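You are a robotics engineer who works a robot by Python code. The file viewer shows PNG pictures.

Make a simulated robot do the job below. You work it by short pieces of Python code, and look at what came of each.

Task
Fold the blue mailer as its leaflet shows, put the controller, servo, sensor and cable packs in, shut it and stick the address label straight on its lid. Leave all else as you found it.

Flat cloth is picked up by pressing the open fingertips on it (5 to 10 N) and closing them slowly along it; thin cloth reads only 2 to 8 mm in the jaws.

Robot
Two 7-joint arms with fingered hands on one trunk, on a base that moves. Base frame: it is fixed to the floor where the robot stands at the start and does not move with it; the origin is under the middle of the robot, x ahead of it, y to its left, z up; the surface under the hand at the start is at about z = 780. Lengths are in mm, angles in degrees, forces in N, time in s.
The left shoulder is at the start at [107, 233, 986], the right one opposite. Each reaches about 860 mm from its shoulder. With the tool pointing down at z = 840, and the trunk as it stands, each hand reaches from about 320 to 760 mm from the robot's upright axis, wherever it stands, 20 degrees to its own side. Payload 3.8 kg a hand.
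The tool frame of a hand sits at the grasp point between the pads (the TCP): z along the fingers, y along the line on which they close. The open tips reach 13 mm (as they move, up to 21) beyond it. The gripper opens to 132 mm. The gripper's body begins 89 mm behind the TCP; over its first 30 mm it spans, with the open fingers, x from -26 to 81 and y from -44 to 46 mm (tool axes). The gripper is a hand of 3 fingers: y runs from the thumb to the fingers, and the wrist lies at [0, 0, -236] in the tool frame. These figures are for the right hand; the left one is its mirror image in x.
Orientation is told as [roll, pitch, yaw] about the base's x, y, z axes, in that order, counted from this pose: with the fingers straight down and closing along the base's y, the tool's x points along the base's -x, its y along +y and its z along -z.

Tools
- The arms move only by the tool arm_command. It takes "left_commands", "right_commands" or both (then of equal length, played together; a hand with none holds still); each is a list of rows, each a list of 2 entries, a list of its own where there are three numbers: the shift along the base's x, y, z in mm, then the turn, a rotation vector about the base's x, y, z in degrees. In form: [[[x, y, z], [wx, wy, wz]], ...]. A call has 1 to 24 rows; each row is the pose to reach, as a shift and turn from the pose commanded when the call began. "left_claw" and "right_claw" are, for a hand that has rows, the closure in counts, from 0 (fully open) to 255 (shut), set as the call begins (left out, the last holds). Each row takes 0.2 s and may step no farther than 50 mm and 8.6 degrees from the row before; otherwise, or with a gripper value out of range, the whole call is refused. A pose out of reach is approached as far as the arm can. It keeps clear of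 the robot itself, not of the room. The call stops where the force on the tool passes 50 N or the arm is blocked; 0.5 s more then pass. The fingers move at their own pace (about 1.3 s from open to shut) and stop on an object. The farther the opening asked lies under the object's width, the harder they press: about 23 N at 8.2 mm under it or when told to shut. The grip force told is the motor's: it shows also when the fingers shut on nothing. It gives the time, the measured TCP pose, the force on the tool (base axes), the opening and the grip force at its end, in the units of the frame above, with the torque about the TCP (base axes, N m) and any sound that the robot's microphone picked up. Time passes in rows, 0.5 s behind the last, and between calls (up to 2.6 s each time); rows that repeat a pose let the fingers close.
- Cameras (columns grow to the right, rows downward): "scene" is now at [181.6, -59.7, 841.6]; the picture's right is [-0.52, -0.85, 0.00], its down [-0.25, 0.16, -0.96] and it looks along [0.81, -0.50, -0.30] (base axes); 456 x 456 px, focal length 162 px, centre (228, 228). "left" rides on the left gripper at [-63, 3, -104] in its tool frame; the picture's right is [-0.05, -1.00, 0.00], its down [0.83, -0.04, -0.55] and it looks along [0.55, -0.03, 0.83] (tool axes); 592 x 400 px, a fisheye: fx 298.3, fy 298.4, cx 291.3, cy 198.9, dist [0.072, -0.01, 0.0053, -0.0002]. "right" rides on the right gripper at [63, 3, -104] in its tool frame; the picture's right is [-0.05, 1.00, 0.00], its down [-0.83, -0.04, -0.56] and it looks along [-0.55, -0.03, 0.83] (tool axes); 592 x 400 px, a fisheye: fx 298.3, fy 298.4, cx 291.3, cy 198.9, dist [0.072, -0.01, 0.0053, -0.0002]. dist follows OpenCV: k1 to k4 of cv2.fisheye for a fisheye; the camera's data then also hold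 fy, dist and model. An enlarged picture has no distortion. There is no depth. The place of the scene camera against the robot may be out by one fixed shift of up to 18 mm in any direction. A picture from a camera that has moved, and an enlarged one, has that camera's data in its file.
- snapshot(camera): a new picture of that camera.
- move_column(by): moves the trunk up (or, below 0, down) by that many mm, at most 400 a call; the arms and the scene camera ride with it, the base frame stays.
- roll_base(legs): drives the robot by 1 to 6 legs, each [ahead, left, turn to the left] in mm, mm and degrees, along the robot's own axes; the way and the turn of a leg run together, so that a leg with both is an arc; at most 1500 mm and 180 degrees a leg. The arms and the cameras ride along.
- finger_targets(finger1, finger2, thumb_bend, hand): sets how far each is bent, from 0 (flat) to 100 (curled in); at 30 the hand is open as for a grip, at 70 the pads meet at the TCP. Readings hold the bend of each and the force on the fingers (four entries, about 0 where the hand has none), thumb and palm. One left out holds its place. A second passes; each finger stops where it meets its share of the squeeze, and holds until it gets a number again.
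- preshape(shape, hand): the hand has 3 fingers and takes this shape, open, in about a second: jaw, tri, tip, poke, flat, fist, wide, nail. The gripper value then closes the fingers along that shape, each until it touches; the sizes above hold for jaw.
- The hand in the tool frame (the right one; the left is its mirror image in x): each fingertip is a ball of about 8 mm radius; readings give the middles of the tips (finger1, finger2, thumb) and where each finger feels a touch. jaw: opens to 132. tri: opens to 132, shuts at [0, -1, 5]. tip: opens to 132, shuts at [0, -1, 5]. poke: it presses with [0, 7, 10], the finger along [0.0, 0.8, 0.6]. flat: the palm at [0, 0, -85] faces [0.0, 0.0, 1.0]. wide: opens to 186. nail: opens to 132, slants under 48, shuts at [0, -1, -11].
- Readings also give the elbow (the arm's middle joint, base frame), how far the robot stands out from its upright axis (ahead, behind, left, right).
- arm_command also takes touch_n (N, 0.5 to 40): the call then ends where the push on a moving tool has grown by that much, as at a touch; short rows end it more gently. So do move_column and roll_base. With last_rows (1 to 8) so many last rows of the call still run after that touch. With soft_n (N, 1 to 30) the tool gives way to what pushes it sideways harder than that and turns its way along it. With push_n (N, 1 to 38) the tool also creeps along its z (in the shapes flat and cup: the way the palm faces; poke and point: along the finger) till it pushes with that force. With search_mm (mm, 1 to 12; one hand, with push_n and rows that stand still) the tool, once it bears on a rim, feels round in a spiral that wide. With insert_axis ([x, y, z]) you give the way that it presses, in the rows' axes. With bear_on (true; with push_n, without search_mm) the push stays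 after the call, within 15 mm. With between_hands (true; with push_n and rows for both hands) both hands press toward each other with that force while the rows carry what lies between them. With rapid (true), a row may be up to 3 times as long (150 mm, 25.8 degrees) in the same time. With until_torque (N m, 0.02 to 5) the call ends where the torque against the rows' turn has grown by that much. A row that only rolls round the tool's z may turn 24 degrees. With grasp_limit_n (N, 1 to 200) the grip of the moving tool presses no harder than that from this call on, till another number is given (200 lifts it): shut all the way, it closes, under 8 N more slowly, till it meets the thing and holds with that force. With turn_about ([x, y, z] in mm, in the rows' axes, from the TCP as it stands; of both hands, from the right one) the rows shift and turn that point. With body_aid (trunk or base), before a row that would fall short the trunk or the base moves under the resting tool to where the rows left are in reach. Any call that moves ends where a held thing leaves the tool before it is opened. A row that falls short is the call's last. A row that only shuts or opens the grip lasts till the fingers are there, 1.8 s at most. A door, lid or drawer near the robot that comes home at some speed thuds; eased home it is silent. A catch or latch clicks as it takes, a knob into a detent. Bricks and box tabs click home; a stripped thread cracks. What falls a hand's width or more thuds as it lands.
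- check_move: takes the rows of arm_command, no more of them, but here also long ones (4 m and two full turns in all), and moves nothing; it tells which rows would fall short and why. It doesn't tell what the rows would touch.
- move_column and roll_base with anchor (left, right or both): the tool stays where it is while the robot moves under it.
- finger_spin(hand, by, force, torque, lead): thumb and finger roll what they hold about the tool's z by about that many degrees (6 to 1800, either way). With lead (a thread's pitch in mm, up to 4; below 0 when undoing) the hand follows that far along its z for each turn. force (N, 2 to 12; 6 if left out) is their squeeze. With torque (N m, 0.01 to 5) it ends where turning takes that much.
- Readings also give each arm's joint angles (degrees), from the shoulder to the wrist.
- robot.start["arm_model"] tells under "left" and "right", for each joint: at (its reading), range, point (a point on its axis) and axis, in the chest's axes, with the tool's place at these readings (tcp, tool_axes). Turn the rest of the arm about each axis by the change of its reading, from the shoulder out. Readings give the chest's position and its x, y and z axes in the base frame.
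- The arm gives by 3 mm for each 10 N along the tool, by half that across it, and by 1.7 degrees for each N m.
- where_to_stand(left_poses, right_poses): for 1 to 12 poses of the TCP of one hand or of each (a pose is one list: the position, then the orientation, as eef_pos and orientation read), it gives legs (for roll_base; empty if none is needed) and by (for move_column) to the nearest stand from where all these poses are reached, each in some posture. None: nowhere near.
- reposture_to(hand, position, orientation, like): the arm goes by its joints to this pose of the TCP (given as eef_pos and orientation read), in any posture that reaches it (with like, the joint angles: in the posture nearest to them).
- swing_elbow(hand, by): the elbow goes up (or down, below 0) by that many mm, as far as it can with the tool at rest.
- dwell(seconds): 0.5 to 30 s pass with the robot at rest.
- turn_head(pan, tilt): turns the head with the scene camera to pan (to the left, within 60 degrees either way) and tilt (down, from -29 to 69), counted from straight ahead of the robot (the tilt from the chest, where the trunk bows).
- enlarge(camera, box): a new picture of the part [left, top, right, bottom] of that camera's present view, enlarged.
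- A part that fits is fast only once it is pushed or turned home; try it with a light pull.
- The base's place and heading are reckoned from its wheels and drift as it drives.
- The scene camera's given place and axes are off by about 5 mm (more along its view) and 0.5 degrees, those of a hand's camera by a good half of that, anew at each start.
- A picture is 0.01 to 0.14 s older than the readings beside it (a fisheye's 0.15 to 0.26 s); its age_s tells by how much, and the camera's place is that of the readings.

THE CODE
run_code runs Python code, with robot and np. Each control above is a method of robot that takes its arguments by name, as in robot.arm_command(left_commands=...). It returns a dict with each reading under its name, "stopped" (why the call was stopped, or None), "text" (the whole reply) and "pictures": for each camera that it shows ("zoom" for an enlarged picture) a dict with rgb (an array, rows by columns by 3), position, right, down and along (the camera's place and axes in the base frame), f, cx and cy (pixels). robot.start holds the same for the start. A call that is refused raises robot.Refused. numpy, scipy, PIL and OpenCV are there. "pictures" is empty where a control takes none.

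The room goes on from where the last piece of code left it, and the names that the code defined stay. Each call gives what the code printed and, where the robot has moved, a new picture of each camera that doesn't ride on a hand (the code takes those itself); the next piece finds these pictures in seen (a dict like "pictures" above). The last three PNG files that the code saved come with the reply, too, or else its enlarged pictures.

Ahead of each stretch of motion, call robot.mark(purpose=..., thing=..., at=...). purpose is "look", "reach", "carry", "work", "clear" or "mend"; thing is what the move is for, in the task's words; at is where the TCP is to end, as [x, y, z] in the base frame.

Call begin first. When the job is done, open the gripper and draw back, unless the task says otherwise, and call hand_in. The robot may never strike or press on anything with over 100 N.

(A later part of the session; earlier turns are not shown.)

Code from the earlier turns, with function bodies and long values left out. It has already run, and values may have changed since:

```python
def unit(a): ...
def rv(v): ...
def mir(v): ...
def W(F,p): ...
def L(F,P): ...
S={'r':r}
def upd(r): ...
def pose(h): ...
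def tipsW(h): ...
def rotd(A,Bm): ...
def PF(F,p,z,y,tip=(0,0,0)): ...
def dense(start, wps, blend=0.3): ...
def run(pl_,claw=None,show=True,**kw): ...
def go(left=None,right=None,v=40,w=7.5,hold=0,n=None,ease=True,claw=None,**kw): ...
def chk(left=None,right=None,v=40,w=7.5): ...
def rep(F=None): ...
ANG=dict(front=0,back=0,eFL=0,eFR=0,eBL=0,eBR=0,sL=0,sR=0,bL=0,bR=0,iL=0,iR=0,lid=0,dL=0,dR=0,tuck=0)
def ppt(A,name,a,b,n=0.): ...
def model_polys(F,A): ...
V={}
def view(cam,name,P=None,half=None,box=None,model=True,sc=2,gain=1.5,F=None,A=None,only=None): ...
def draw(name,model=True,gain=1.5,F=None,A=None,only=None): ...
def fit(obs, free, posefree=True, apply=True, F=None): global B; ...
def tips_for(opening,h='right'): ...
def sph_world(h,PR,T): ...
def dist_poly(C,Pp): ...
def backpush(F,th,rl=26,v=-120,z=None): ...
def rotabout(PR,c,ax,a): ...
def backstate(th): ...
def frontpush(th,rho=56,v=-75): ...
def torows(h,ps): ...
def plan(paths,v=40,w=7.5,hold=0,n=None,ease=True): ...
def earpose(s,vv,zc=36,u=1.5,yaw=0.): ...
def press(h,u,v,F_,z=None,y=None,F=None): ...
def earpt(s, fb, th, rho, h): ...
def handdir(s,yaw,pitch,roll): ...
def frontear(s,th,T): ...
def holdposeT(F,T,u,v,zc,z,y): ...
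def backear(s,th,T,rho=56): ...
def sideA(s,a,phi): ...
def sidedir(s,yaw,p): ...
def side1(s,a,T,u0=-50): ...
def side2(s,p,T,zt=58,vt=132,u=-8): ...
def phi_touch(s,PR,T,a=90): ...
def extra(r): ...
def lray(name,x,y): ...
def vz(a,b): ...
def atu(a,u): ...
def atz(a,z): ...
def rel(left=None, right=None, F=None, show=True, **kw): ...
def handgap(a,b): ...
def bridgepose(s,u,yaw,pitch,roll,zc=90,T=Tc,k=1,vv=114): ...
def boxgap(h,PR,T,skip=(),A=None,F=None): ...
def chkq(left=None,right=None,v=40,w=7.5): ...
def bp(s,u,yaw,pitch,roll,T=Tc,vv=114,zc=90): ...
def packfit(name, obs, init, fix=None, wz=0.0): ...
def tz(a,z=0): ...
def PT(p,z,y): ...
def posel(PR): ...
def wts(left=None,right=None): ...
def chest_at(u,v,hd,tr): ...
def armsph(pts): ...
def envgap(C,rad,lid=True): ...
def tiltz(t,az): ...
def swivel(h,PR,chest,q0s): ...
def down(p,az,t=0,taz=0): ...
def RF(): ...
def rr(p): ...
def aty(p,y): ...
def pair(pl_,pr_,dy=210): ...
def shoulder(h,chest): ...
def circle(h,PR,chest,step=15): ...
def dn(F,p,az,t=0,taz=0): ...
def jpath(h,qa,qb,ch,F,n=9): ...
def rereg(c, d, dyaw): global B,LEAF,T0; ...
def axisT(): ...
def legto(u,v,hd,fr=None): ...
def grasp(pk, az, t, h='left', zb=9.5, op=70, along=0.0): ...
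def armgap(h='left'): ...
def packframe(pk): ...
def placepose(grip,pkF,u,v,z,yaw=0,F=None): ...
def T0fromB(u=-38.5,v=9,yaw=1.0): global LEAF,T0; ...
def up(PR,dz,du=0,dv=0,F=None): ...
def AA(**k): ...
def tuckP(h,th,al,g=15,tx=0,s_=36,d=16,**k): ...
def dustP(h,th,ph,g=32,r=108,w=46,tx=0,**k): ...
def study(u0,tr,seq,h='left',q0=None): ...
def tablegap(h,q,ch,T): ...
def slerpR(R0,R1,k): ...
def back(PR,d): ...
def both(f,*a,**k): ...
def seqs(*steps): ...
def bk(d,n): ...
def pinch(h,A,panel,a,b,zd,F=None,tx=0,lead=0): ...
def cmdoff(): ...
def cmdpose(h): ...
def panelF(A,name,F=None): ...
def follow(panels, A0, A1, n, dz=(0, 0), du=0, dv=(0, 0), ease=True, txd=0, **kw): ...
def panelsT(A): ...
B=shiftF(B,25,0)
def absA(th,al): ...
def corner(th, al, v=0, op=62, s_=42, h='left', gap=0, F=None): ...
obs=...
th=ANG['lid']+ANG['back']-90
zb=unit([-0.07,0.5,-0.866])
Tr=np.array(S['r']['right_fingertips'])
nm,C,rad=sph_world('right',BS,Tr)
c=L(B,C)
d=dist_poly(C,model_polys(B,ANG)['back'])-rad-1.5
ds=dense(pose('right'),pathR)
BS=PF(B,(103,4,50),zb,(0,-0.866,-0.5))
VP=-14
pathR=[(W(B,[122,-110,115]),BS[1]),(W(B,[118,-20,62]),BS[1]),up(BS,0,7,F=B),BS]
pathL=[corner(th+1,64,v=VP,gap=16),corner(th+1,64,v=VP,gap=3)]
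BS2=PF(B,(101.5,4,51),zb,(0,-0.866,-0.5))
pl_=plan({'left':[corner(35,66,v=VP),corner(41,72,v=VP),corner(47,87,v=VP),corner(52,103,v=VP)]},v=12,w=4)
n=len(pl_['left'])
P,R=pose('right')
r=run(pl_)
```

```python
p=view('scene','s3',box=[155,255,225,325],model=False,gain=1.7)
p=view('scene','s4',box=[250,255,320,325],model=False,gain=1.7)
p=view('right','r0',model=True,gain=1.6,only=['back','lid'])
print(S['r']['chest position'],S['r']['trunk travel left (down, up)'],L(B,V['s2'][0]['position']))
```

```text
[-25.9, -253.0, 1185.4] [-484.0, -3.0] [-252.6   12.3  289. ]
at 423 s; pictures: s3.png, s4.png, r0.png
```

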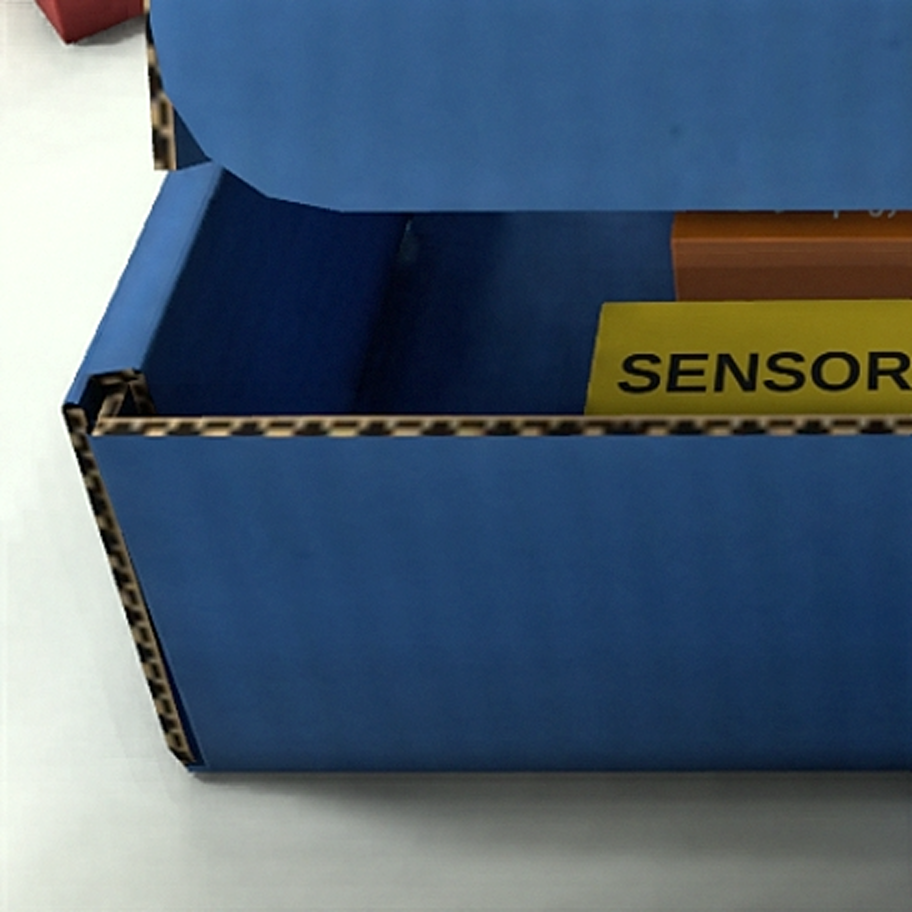

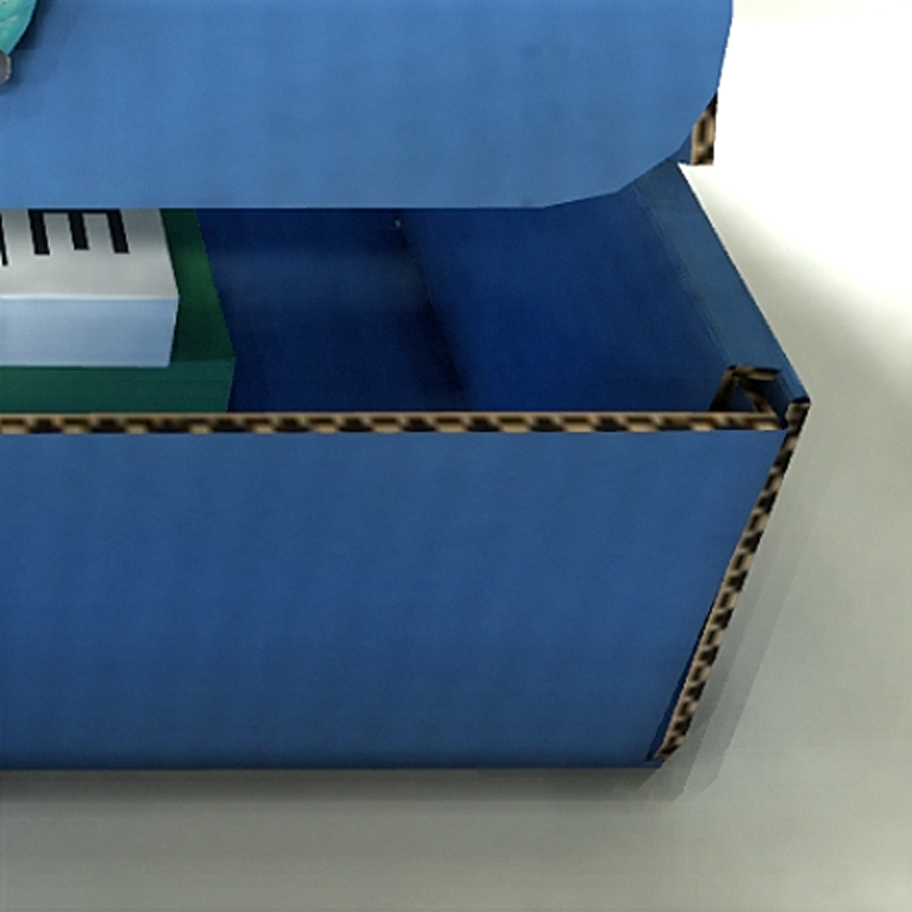

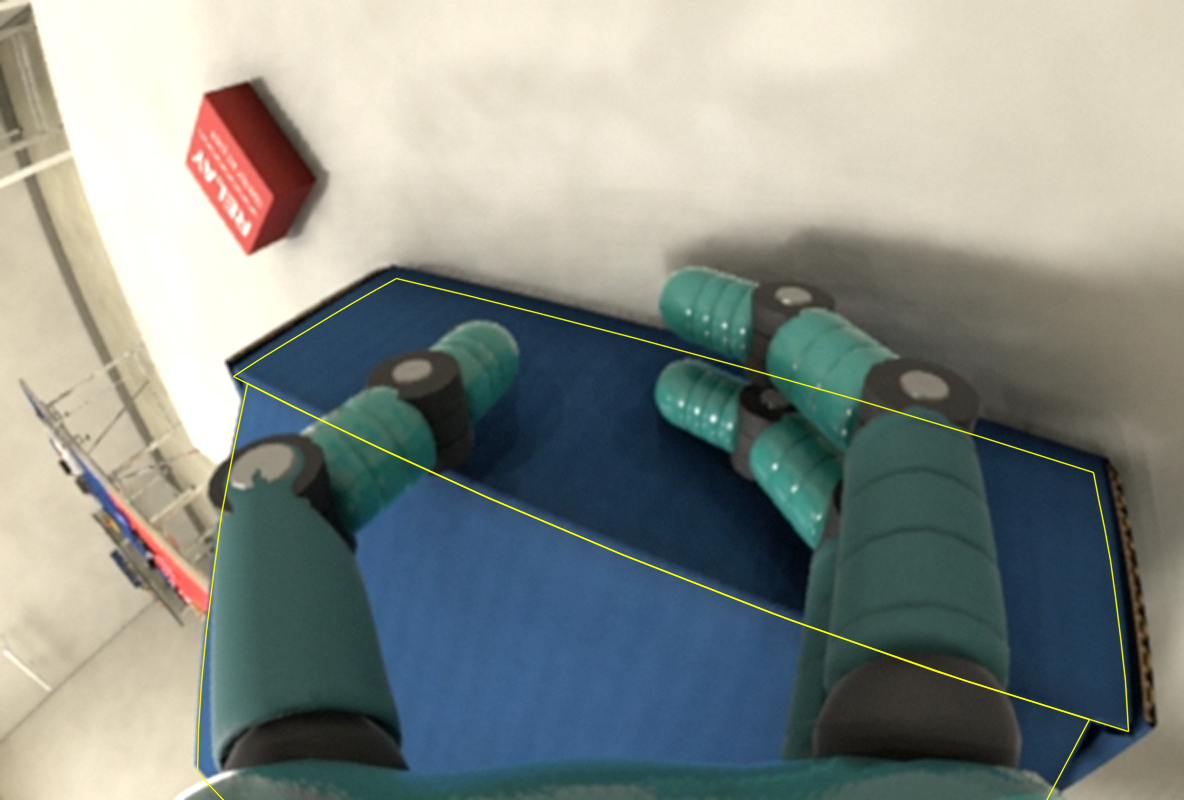

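```python
obs=[('s2',118,309,'lid',302.5,109.5),('s2',816,307,'lid',302.5,-109.5),('s3',340,211,'tuck',371.5,86,-1.5),('s4',545,207,'tuck',371.5,-86,-1.5),('s3',96,427,'front',-151.5,118),('s4',785,421,'front',-151.5,-118),('s3',198,768,'front',-77,118,-1.5),('s4',655,765,'front',-77,-118,-1.5),
('l0',608,768,'lid',302.5,109.5),('r0',393,266,'base',78.5,121,-1.5),('r0',1108,459,'base',78.5,-121,-1.5),('r0',229,362,'back',152.5,120,-1.5),('r0',1153,724,'back',152.5,-121,-1.5),('s3',165,168,'dL',273,175),('s4',702,163,'dR',273,-175)]
fit(obs,['lid','tuck','dL','dR','front','back'])
th=ANG['lid']+ANG['back']-90; print('abs',th,'tip',ppt(ANG,'tuck',371.5,0),'wall',ppt(ANG,'front',-151.5,0))
tw=L(panelF(ANG,'tuck'),tipsW('left')[2]); print('thumb in tuck frame',tw, 'fingers in lid frame',L(panelF(ANG,'lid'),tipsW('left')[:2]).round(1).tolist())
for t_,a_ in [(58,ANG['tuck']),(62,ANG['tuck']),(64,ANG['tuck']),(66,ANG['tuck']),(64,103)]: print(t_,round(a_),ppt(absA(t_,a_),'tuck',371.5,0).round(1))
```

```text
shift [ 4.1 -0.8 -0. ] {'lid': np.float64(52.1), 'tuck': np.float64(102.0), 'dL': np.float64(88.0), 'dR': np.float64(88.0), 'front': np.float64(88.4), 'back': np.float64(90.1)} res [1.1 0.9 1.4 1.1 0.1 0.9 2.5 2.6 0.8 1.5 1.8 1.1 1.  0.1 0. ]
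box in table frame [63.9  9.7] 1.1
abs 52.214851087491866 tip [-71.7   0.  106.8] wall [-79.1   0.   76. ]
thumb in tuck frame [344.6 -13.1 -10.3] fingers in lid frame [[243.5, -25.7, -6.3], [243.7, -1.8, -8.3]]
58 102 [-74.    0.   91.7]
62 102 [-74.6   0.   81.1]
64 102 [-74.7   0.   75.8]
66 102 [-74.6   0.   70.5]
64 103 [-73.5   0.   75.5]
at 423 s; pictures: none, as the robot has not moved
```

```python
def cornerrows(c0,cs,h='left'):
    return [[(c[0]-c0[0]).round(2).tolist(),rotd(c0[1],c[1]).round(3).tolist()] for c in cs]
c0=corner(th,ANG['tuck'],v=VP)
r=upd(robot.arm_command(left_commands=cornerrows(c0,[corner(54,104,v=VP),corner(57,106,v=VP),corner(60,106.5,v=VP),corner(61.5,106.5,v=VP)]))); rep(); extra(r)
ANG.update(absA(61.5,106.5))
p=view('scene','s2',P=[-50,0,90],half=95,model=True,gain=1.7,only=['lid','tuck','front'])
p=view('left','l0',model=True,gain=1.5,only=['lid','tuck','front'])
print(L(panelF(ANG,'tuck'),tipsW('left')[2]))
```

```text
t 424.2 stopped: None
 left tcp [-36.1 -13.  123.3] z [0.22, -0.01, -0.98] y [0.98, -0.01, 0.22] F [-1.9 -0.6  2.7] open 62.7 ff [0.8, 0.2, 0.0, 0.0, 3.3, 0.0]
      tips [[3.5, -25.4, 125.4], [4.4, -1.5, 127.1], [-74.5, -12.7, 110.4]] q [86, 28, -76, 99, 69, -86, 88]
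 right tcp [94.6  6.  51.7] z [-0.06, 0.5, -0.86] y [0.01, -0.87, -0.5] F [1.1 0.7 0.2] open 30.9 ff [0.0, 1.4, 0.0, 0.0, 0.0, 0.1]
      tips [[106.2, -10.6, 35.2], [81.4, -11.8, 36.8], [93.7, 28.4, 60.2]] q [64, 13, -26, 47, 65, -84, 114]
["left joints allow a turn about the tool's z of: [260.0, -100.0]"]
[343.9 -12.7  -9.7]
at 424 s; pictures: scene, s2.png, l0.png
```

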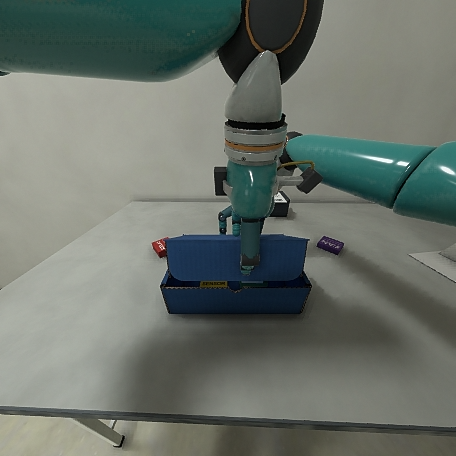

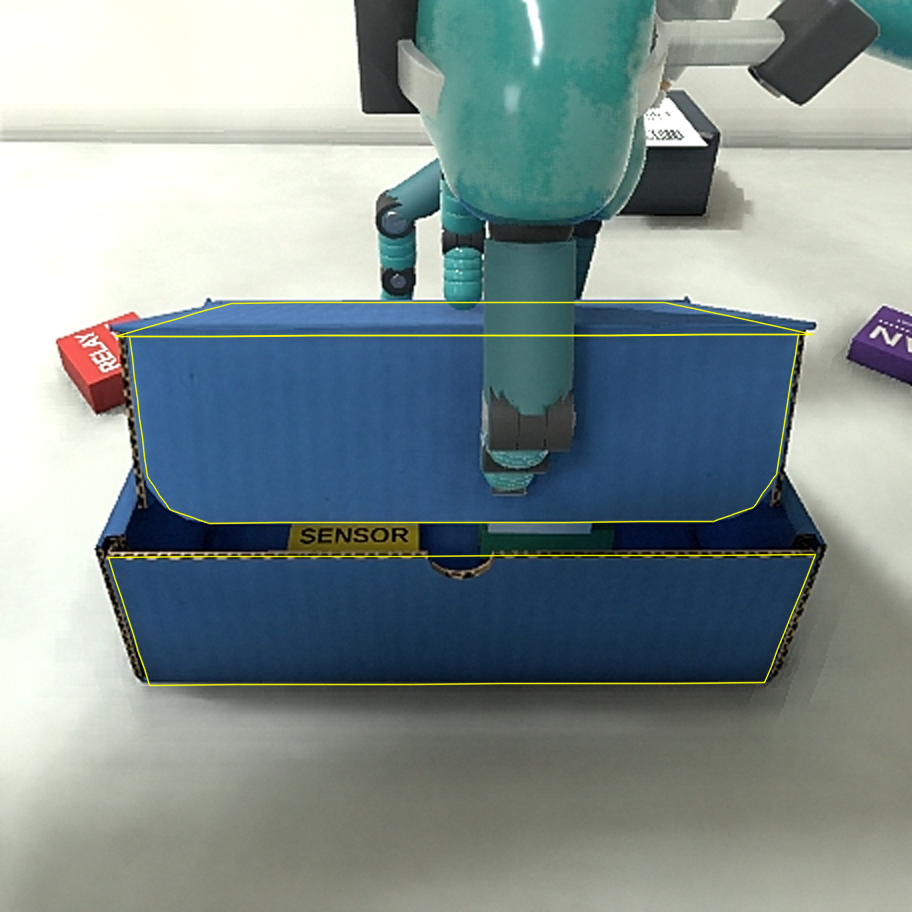

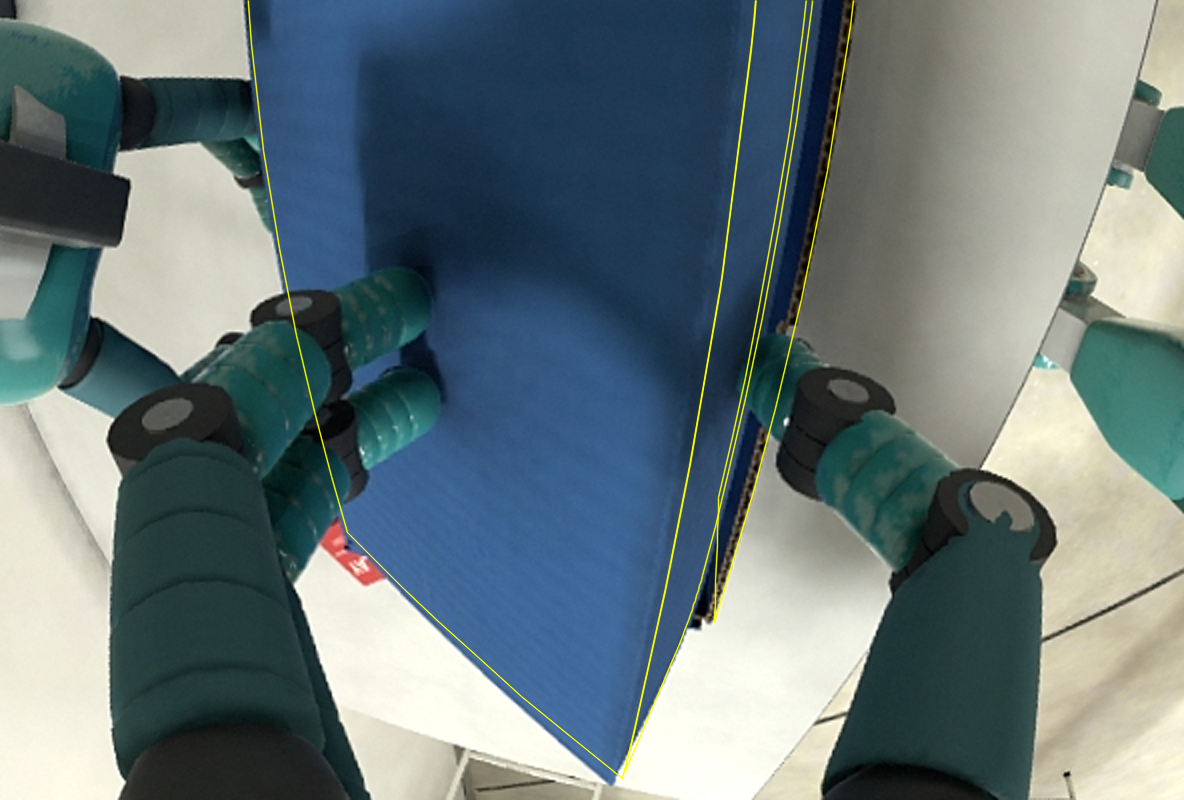

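```python
c0=corner(61.5,106.5,v=VP)
r=upd(robot.arm_command(left_commands=cornerrows(c0,[corner(63.5,106.3,v=VP),corner(66,105.5,v=VP),corner(68.5,104,v=VP),corner(70.5,102,v=VP)]))); rep(); extra(r)
ANG.update(absA(70.5,102))
p=view('scene','s2',P=[-50,0,90],half=95,model=True,gain=1.7,only=['lid','tuck','front'])
print(L(panelF(ANG,'tuck'),tipsW('left')[2]),L(panelF(ANG,'lid'),tipsW('left')[:2]).round(1).tolist())
```

```text
t 425.5 stopped: None
 left tcp [-42.6 -13.  106.8] z [0.37, -0.01, -0.93] y [0.93, -0.0, 0.37] F [-0.4  0.3  2.8] open 64.5 ff [1.3, 1.0, 0.0, 0.1, 2.4, 0.0]
      tips [[-2.7, -25.4, 116.4], [-2.1, -1.6, 116.3], [-78.4, -12.8, 88.0]] q [85, 27, -81, 106, 58, -85, 98]
 right tcp [94.6  5.7 51.7] z [-0.06, 0.5, -0.86] y [0.01, -0.87, -0.5] F [ 1.2 -0.   0.4] open 31.4 ff [0.0, 1.2, 0.0, 0.0, 0.0, 0.0]
      tips [[106.2, -10.9, 35.2], [82.5, -12.9, 36.4], [93.8, 28.1, 60.2]] q [64, 13, -26, 47, 65, -84, 114]
["left joints allow a turn about the tool's z of: [290.0, -110.0]"]
[343.1 -12.8  -7.1] [[240.7, -25.4, -9.1], [240.1, -1.6, -9.2]]
at 426 s; pictures: scene, s2.png
```

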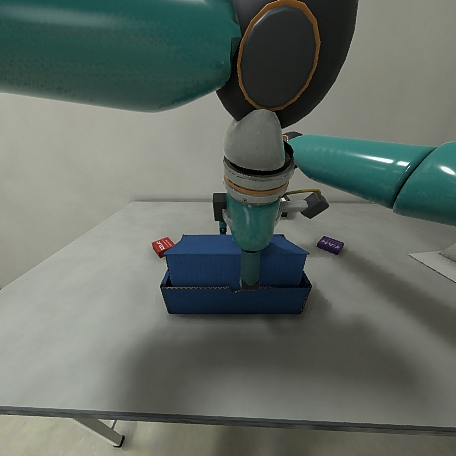

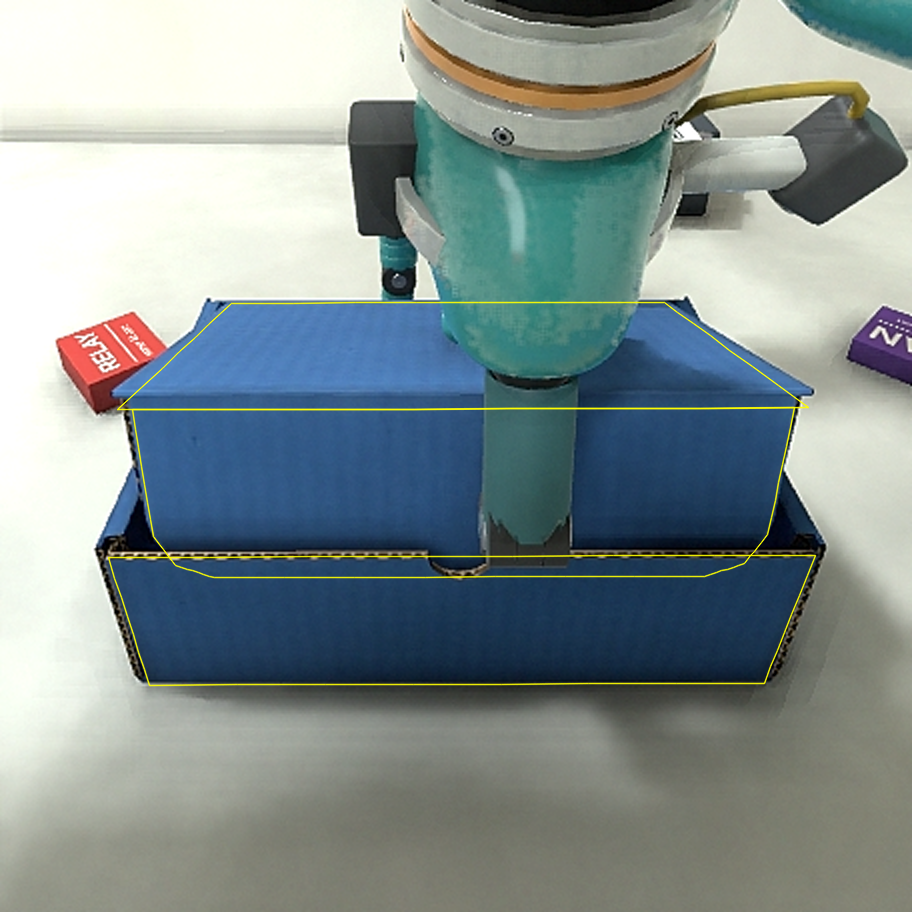

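```python
P,R=pose('left'); f0=tipsW('left')[:2].mean(0); a0=L(panelF(ANG,'lid'),f0); rows=[]
for t_,w_ in [(71.5,-5),(73.5,-12),(77,-19),(81,-25),(85,-28),(88,-29),(89.5,-29)]:
    roll=-8*np.radians(-w_+(t_-70.5))*0.7
    f=W(panelF(absA(t_,100),'lid'),a0+np.array([roll,0,0])); Rm=rv(-B[1][:,1]*w_)
    P1=f+Rm@(P-f0); rows.append([(P1-P).round(2).tolist(),rotd(R,Rm@R).round(3).tolist()])
    Tn=np.array(S['r']['left_fingertips']); print(t_,L(B,f).round(1),'thumb',L(B,P1+Rm@R@Tn[2]).round(1),boxgap('left',(P1,Rm@R),Tn,skip=('f1tip','f2tip'),A=absA(t_,np.interp(t_,[70,90],[99,89]))))
print(robot.check_move(left_commands=rows)['text'])
```

```text
71.5 [ -2.5 -13.5 114.8] thumb [-80.7 -12.8  93.1] (-0.0, np.str_('thtip'), 'tuck')
73.5 [ -3.  -13.5 111.7] thumb [-83.2 -12.8  99.8] (3.3, np.str_('thtip'), 'tuck')
77 [ -3.9 -13.5 106.6] thumb [-85.  -12.8 104.5] (5.3, np.str_('thtip'), 'tuck')
81 [ -4.8 -13.5 100.7] thumb [-85.7 -12.8 107.1] (6.4, np.str_('thtip'), 'tuck')
85 [ -5.6 -13.5  94.9] thumb [-86.  -12.8 105.5] (11.0, np.str_('thtip'), 'tuck')
88 [ -6.  -13.5  90.5] thumb [-86.3 -12.8 102.5] (11.7, np.str_('f2d'), 'lid')
89.5 [ -6.2 -13.5  88.4] thumb [-86.5 -12.8 100.4] (11.6, np.str_('f2d'), 'lid')
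every row is in reach
left fingertips at the last pose, as now bent (base frame): [[451.0, -195.0, 866.0], [448.0, -172.0, 866.0], [371.0, -199.0, 878.0]]
at 426 s; pictures: scene
```

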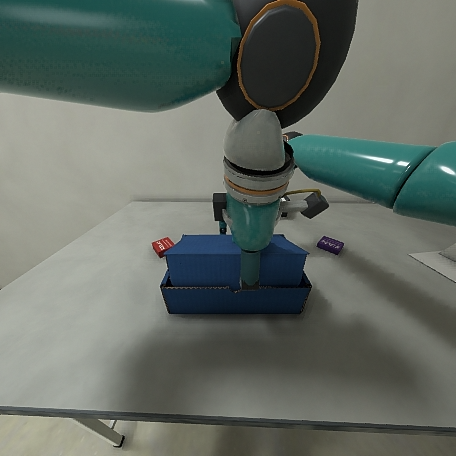

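```python
r=upd(robot.arm_command(left_commands=rows)); rep(); extra(r)
ANG.update(absA(89,90))
p=view('scene','s2',P=[-30,0,70],half=95,model=True,gain=1.7,only=['lid','front'])
p=view('left','l0',model=False,gain=1.5)
```

```text
t 427.5 stopped: None
 left tcp [-45.3 -13.3  99.4] z [-0.11, 0.0, -0.99] y [0.99, -0.0, -0.11] F [ 1.3 -0.4  3.8] open 62.5 ff [2.6, 0.9, 0.1, 0.1, 0.0, 0.1]
      tips [[-7.4, -25.8, 89.6], [-6.9, -1.9, 90.3], [-85.8, -13.1, 99.9]] q [83, 23, -73, 81, 86, -89, 74]
 right tcp [94.7  5.8 51.6] z [-0.06, 0.5, -0.86] y [0.01, -0.86, -0.5] F [ 0.2 -1.   0.1] open 31.0 ff [0.0, 0.3, 0.1, 0.0, 0.1, 0.0]
      tips [[106.2, -10.8, 35.0], [83.0, -12.2, 36.7], [93.8, 28.2, 60.2]] q [64, 13, -26, 47, 65, -84, 114]
["left joints allow a turn about the tool's z of: [240.0, -100.0]"]
at 428 s; pictures: scene, s2.png, l0.png
```

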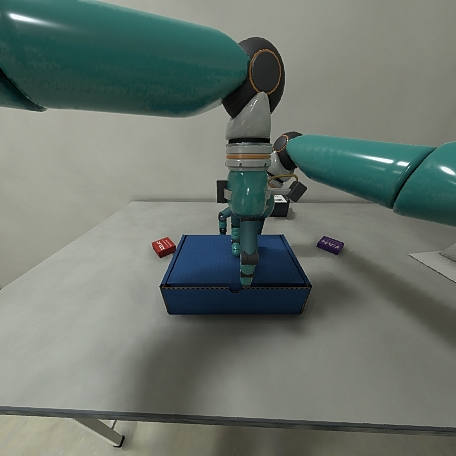

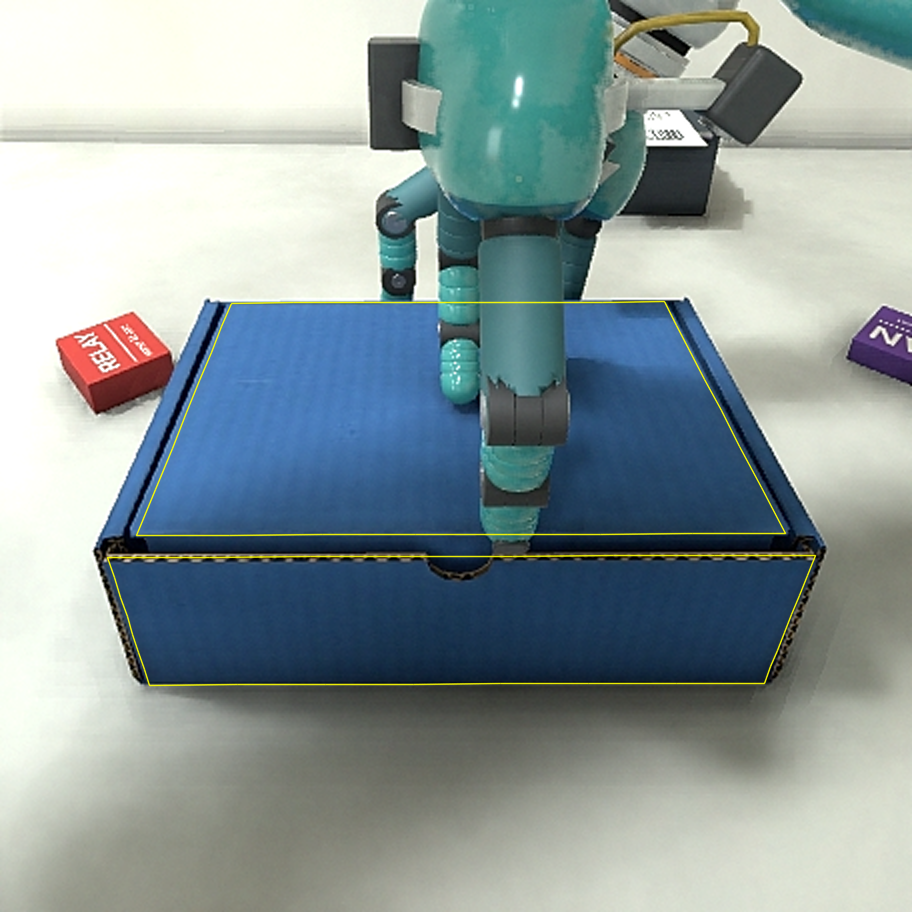

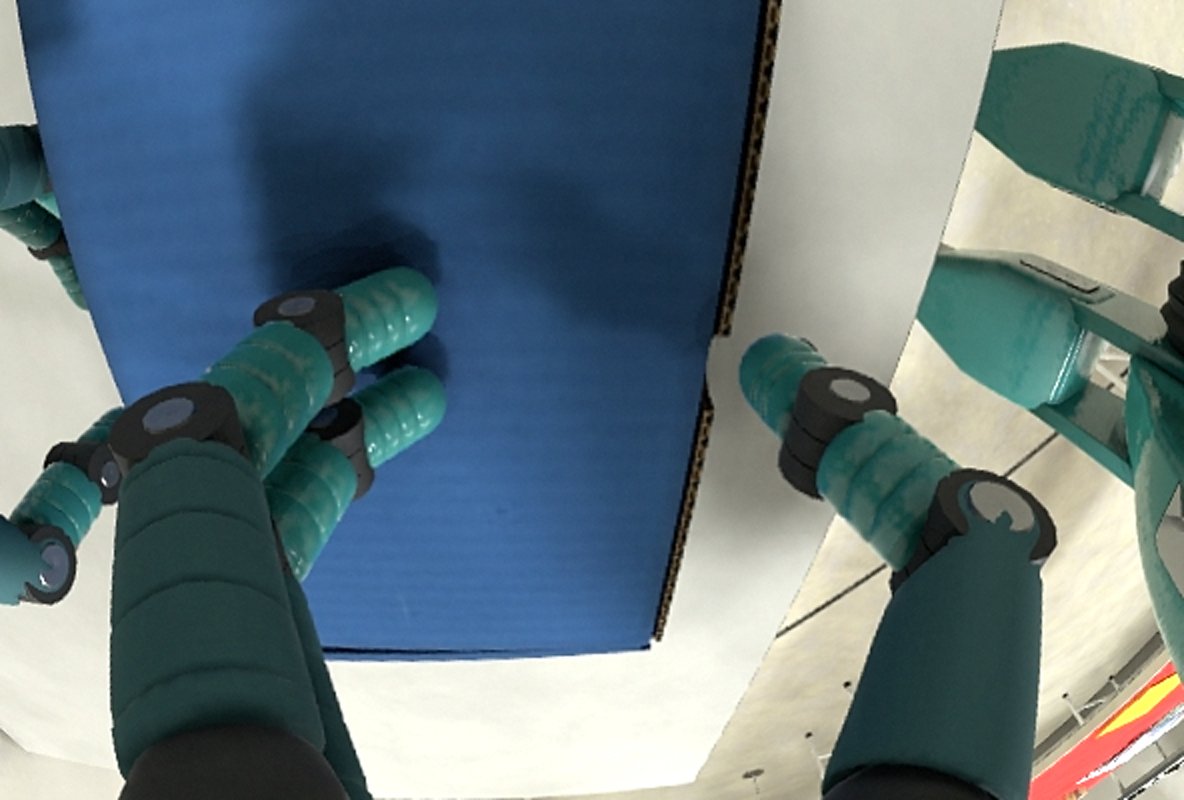

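```python
r=rel(left=[([0,0,-1.7],[0,0,0]),([0,0,-3.4],[0,0,0]),([0,0,-3.4],[0,0,0])])
p=view('scene','s3',box=[155,265,205,315],model=False,gain=1.7)
robot.mark(purpose='clear',thing='mailer lid',at=W(B,[-45,-13,125]).round().tolist())
r=rel(left=[([0,0,3],[0,0,0]),([0,0,9],[0,0,0]),([0,2,22],[0,0,0])])
p=view('scene','s4',box=[155,265,205,315],model=False,gain=1.7)
p=view('scene','s2',P=[-30,0,70],half=95,model=True,gain=1.7,only=['lid','front'])
```

```text
t 428.6 stopped: None
 left tcp [-44.7 -13.1  95.2] z [-0.11, 0.0, -0.99] y [0.99, -0.0, -0.11] F [-0.2 -0.9  3.9] open 62.5 ff [1.8, 1.5, 0.0, 0.0, 0.0, 0.1]
      tips [[-6.8, -25.6, 85.4], [-5.0, -1.4, 85.6], [-85.2, -12.9, 95.8]] q [83, 23, -73, 81, 85, -89, 73]
 right tcp [94.6  5.9 51.6] z [-0.06, 0.5, -0.86] y [0.01, -0.86, -0.5] F [ 0.   0.1 -1. ] open 31.3 ff [0.0, 0.3, 0.0, 0.0, 0.0, 0.1]
      tips [[106.2, -10.7, 35.0], [82.4, -12.5, 35.8], [93.7, 28.3, 60.2]] q [64, 13, -26, 47, 65, -84, 114]
["left joints allow a turn about the tool's z of: [240.0, -100.0]"]
t 430.3 stopped: None
 left tcp [-46.7 -10.8 116.2] z [-0.12, 0.0, -0.99] y [0.99, -0.0, -0.12] F [-1.   0.8 -0.6] open 62.9 ff [0.1, 0.1, 0.0, 0.0, 0.0, 0.0]
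      tips [[-8.8, -23.2, 106.2], [-8.6, 0.6, 106.7], [-87.2, -10.8, 116.9]] q [84, 24, -72, 83, 87, -90, 74]
 right tcp [94.8  6.  51.1] z [-0.06, 0.5, -0.86] y [0.01, -0.86, -0.5] F [-0.2 -0.5  0. ] open 31.1 ff [0.0, 0.1, 0.1, 0.0, 0.1, 0.0]
      tips [[106.4, -10.7, 34.5], [83.1, -13.1, 35.7], [94.0, 28.4, 59.7]] q [64, 13, -26, 47, 65, -84, 114]
["left joints allow a turn about the tool's z of: [240.0, -100.0]"]
at 430 s; pictures: scene, s3.png, s4.png, s2.png
```

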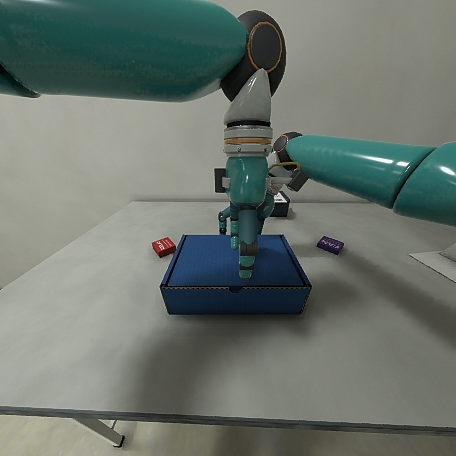

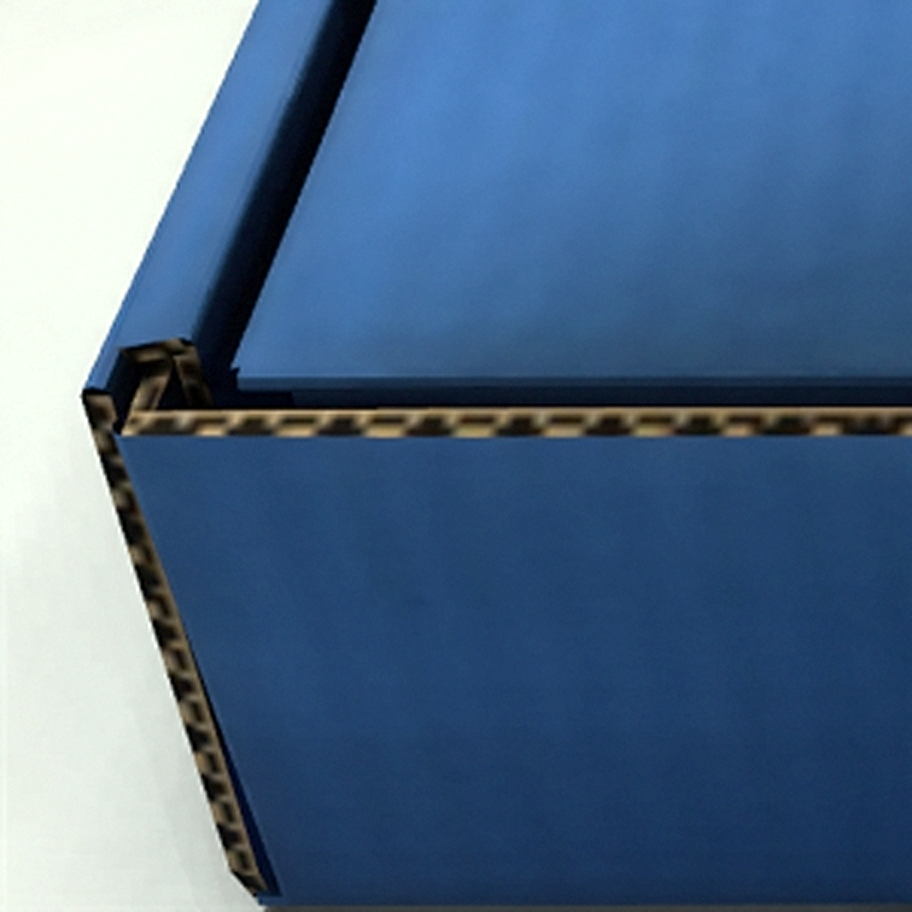

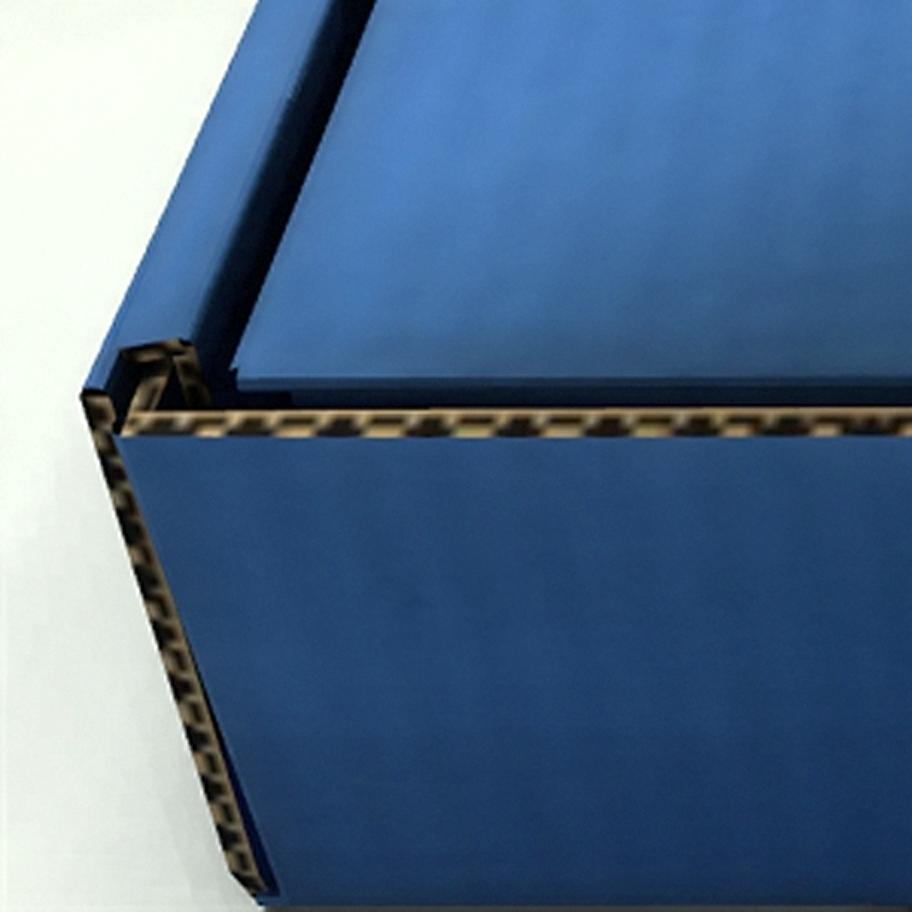

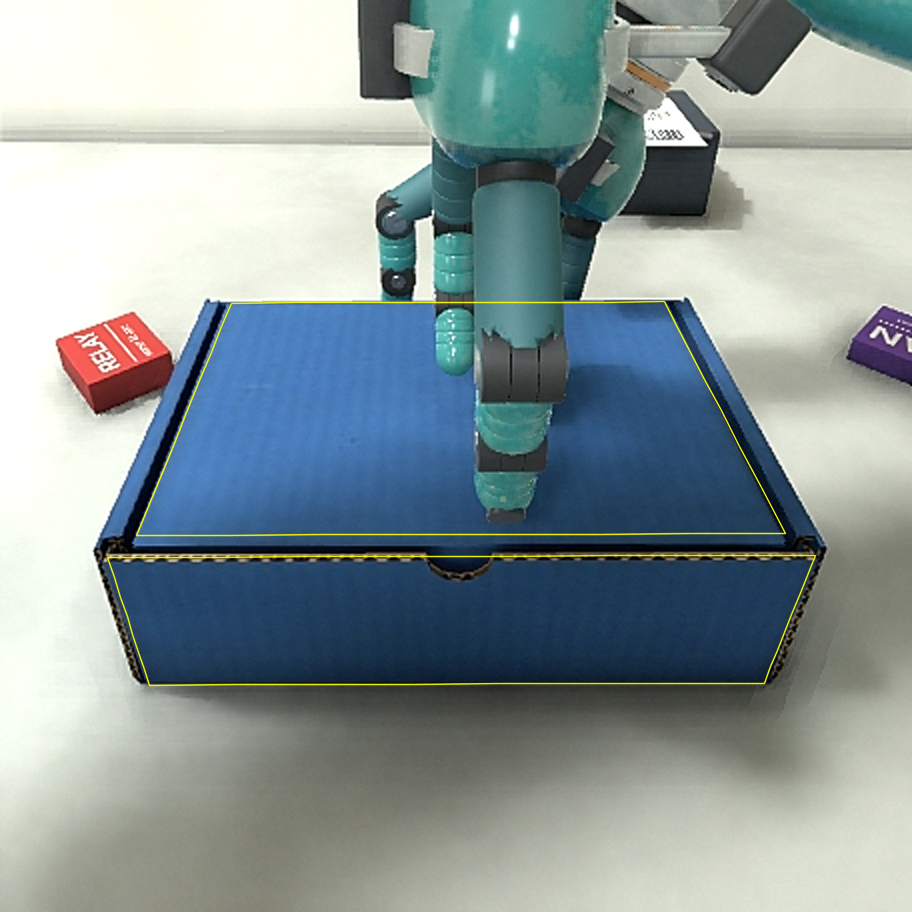

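```python
import os,glob
ANG.update(absA(90.8,88))
print(list(V.keys())); print(sorted(glob.glob('*.png'),key=os.path.getmtime))
draw('lab1',model=False,gain=1.0); draw('lab2',model=False,gain=1.0)
```

```text
['a', 'b', 'c', 'd', 'e', 'st', 'lab1', 'lab2', 'lf1', 'lf2', 'lf3', 's0', 's1', 'l0', 'leaf', 'r0', 's2', 's3', 's4', 'l1', 'r1']
['tl.png', 'tr.png', 'scene.png', 'leafa.png', 'leafb.png', 'z2.png', 'z3.png', 'leaf2.png', 'mr.png', 'left.png', 'right.png', 'ms.png', 'ml.png', 'z1.png', 'hand.png', 'e.png', 'L0.png', 'R0.png', 'S0.png', 'lab1.png', 'lab2.png', 'd.png', 'lf1.png', 'lf2.png', 'lf3.png', 'b.png', 'a.png', 'c.png', 's0.png', 'leaf.png', 's1.png', 'l1.png', 'r1.png', 'r0.png', 'l0.png', 's3.png', 's4.png', 's2.png']
at 430 s; pictures: lab1.png, lab2.png
```

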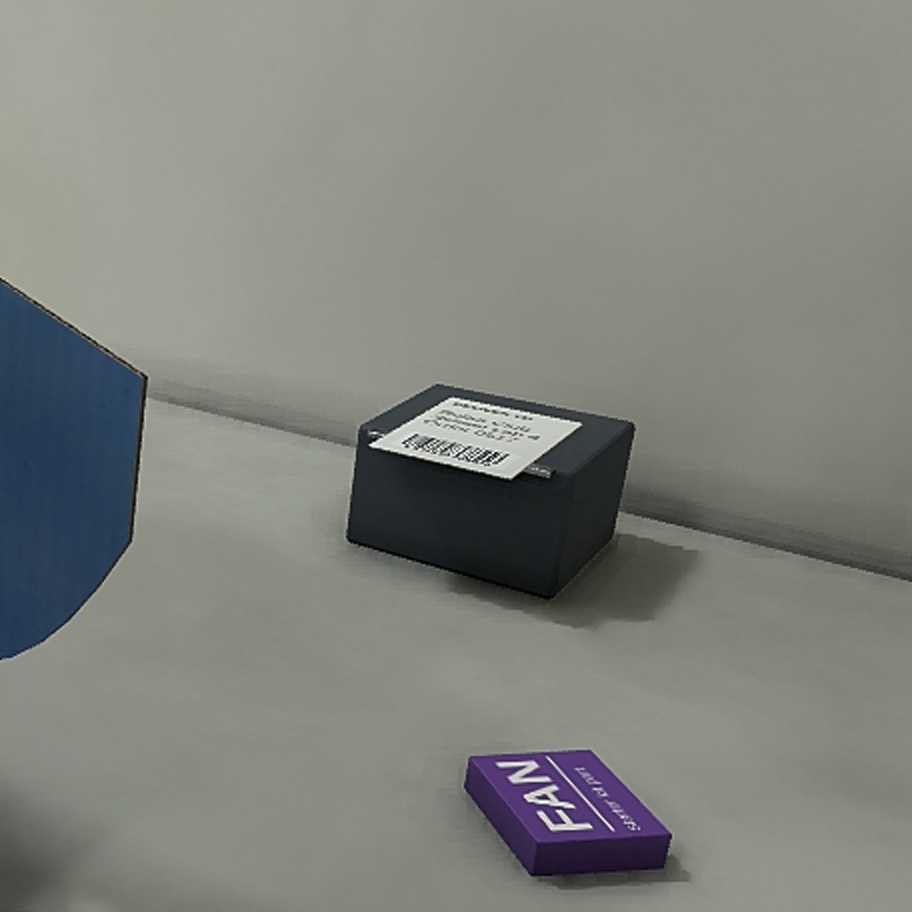

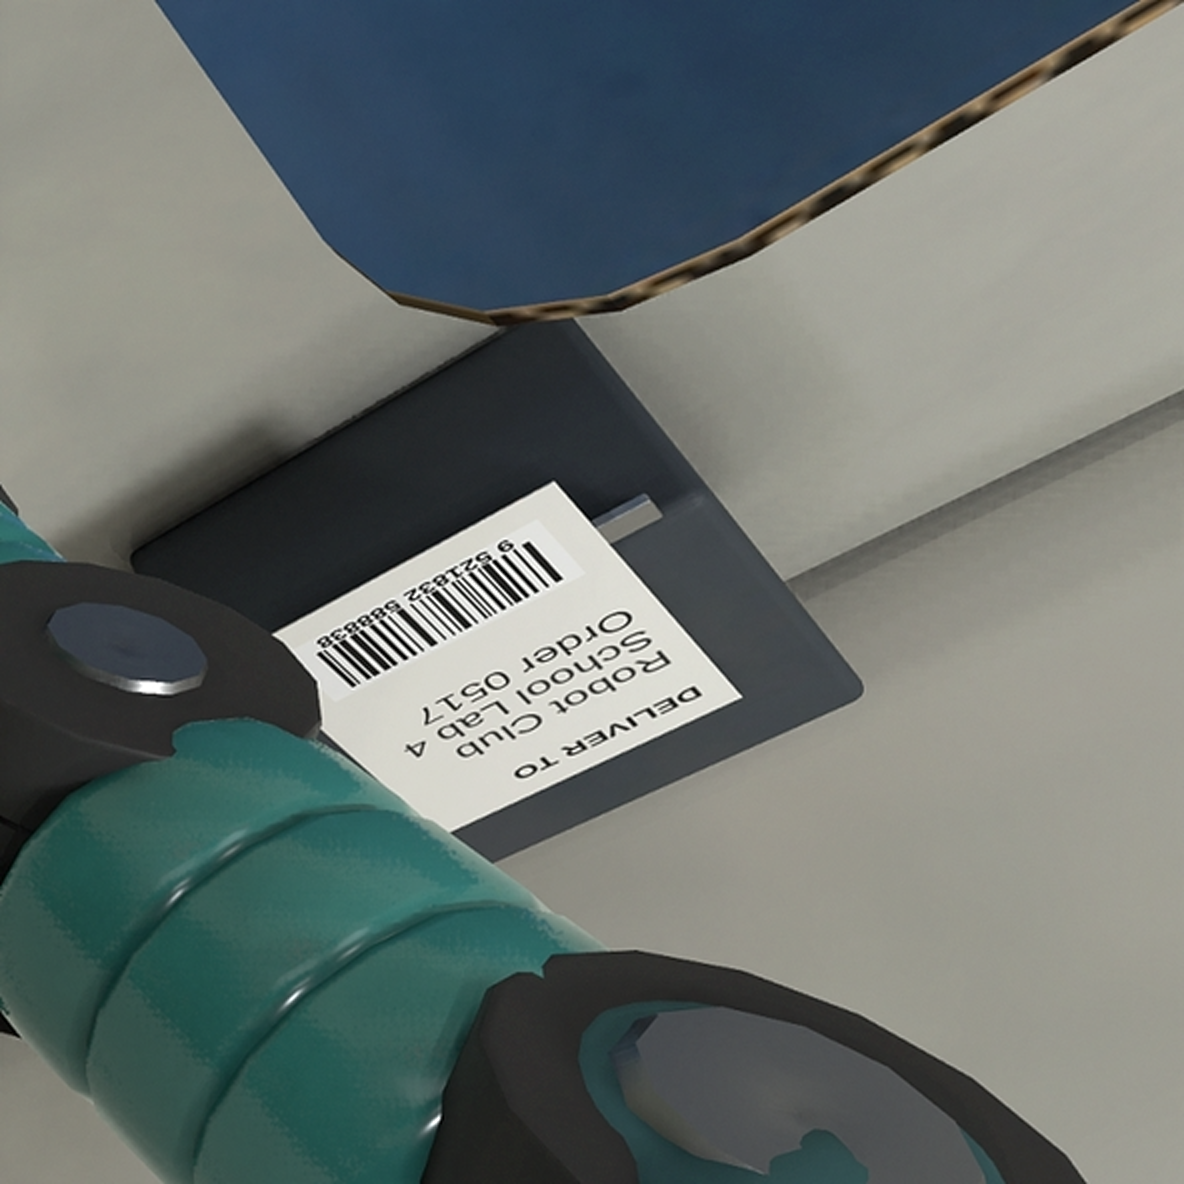

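```python
draw('lf1',model=False,gain=1.0); draw('lf2',model=False,gain=1.0); draw('lf3',model=False,gain=1.0)
```

```text
at 430 s; pictures: lf1.png, lf2.png, lf3.png
```

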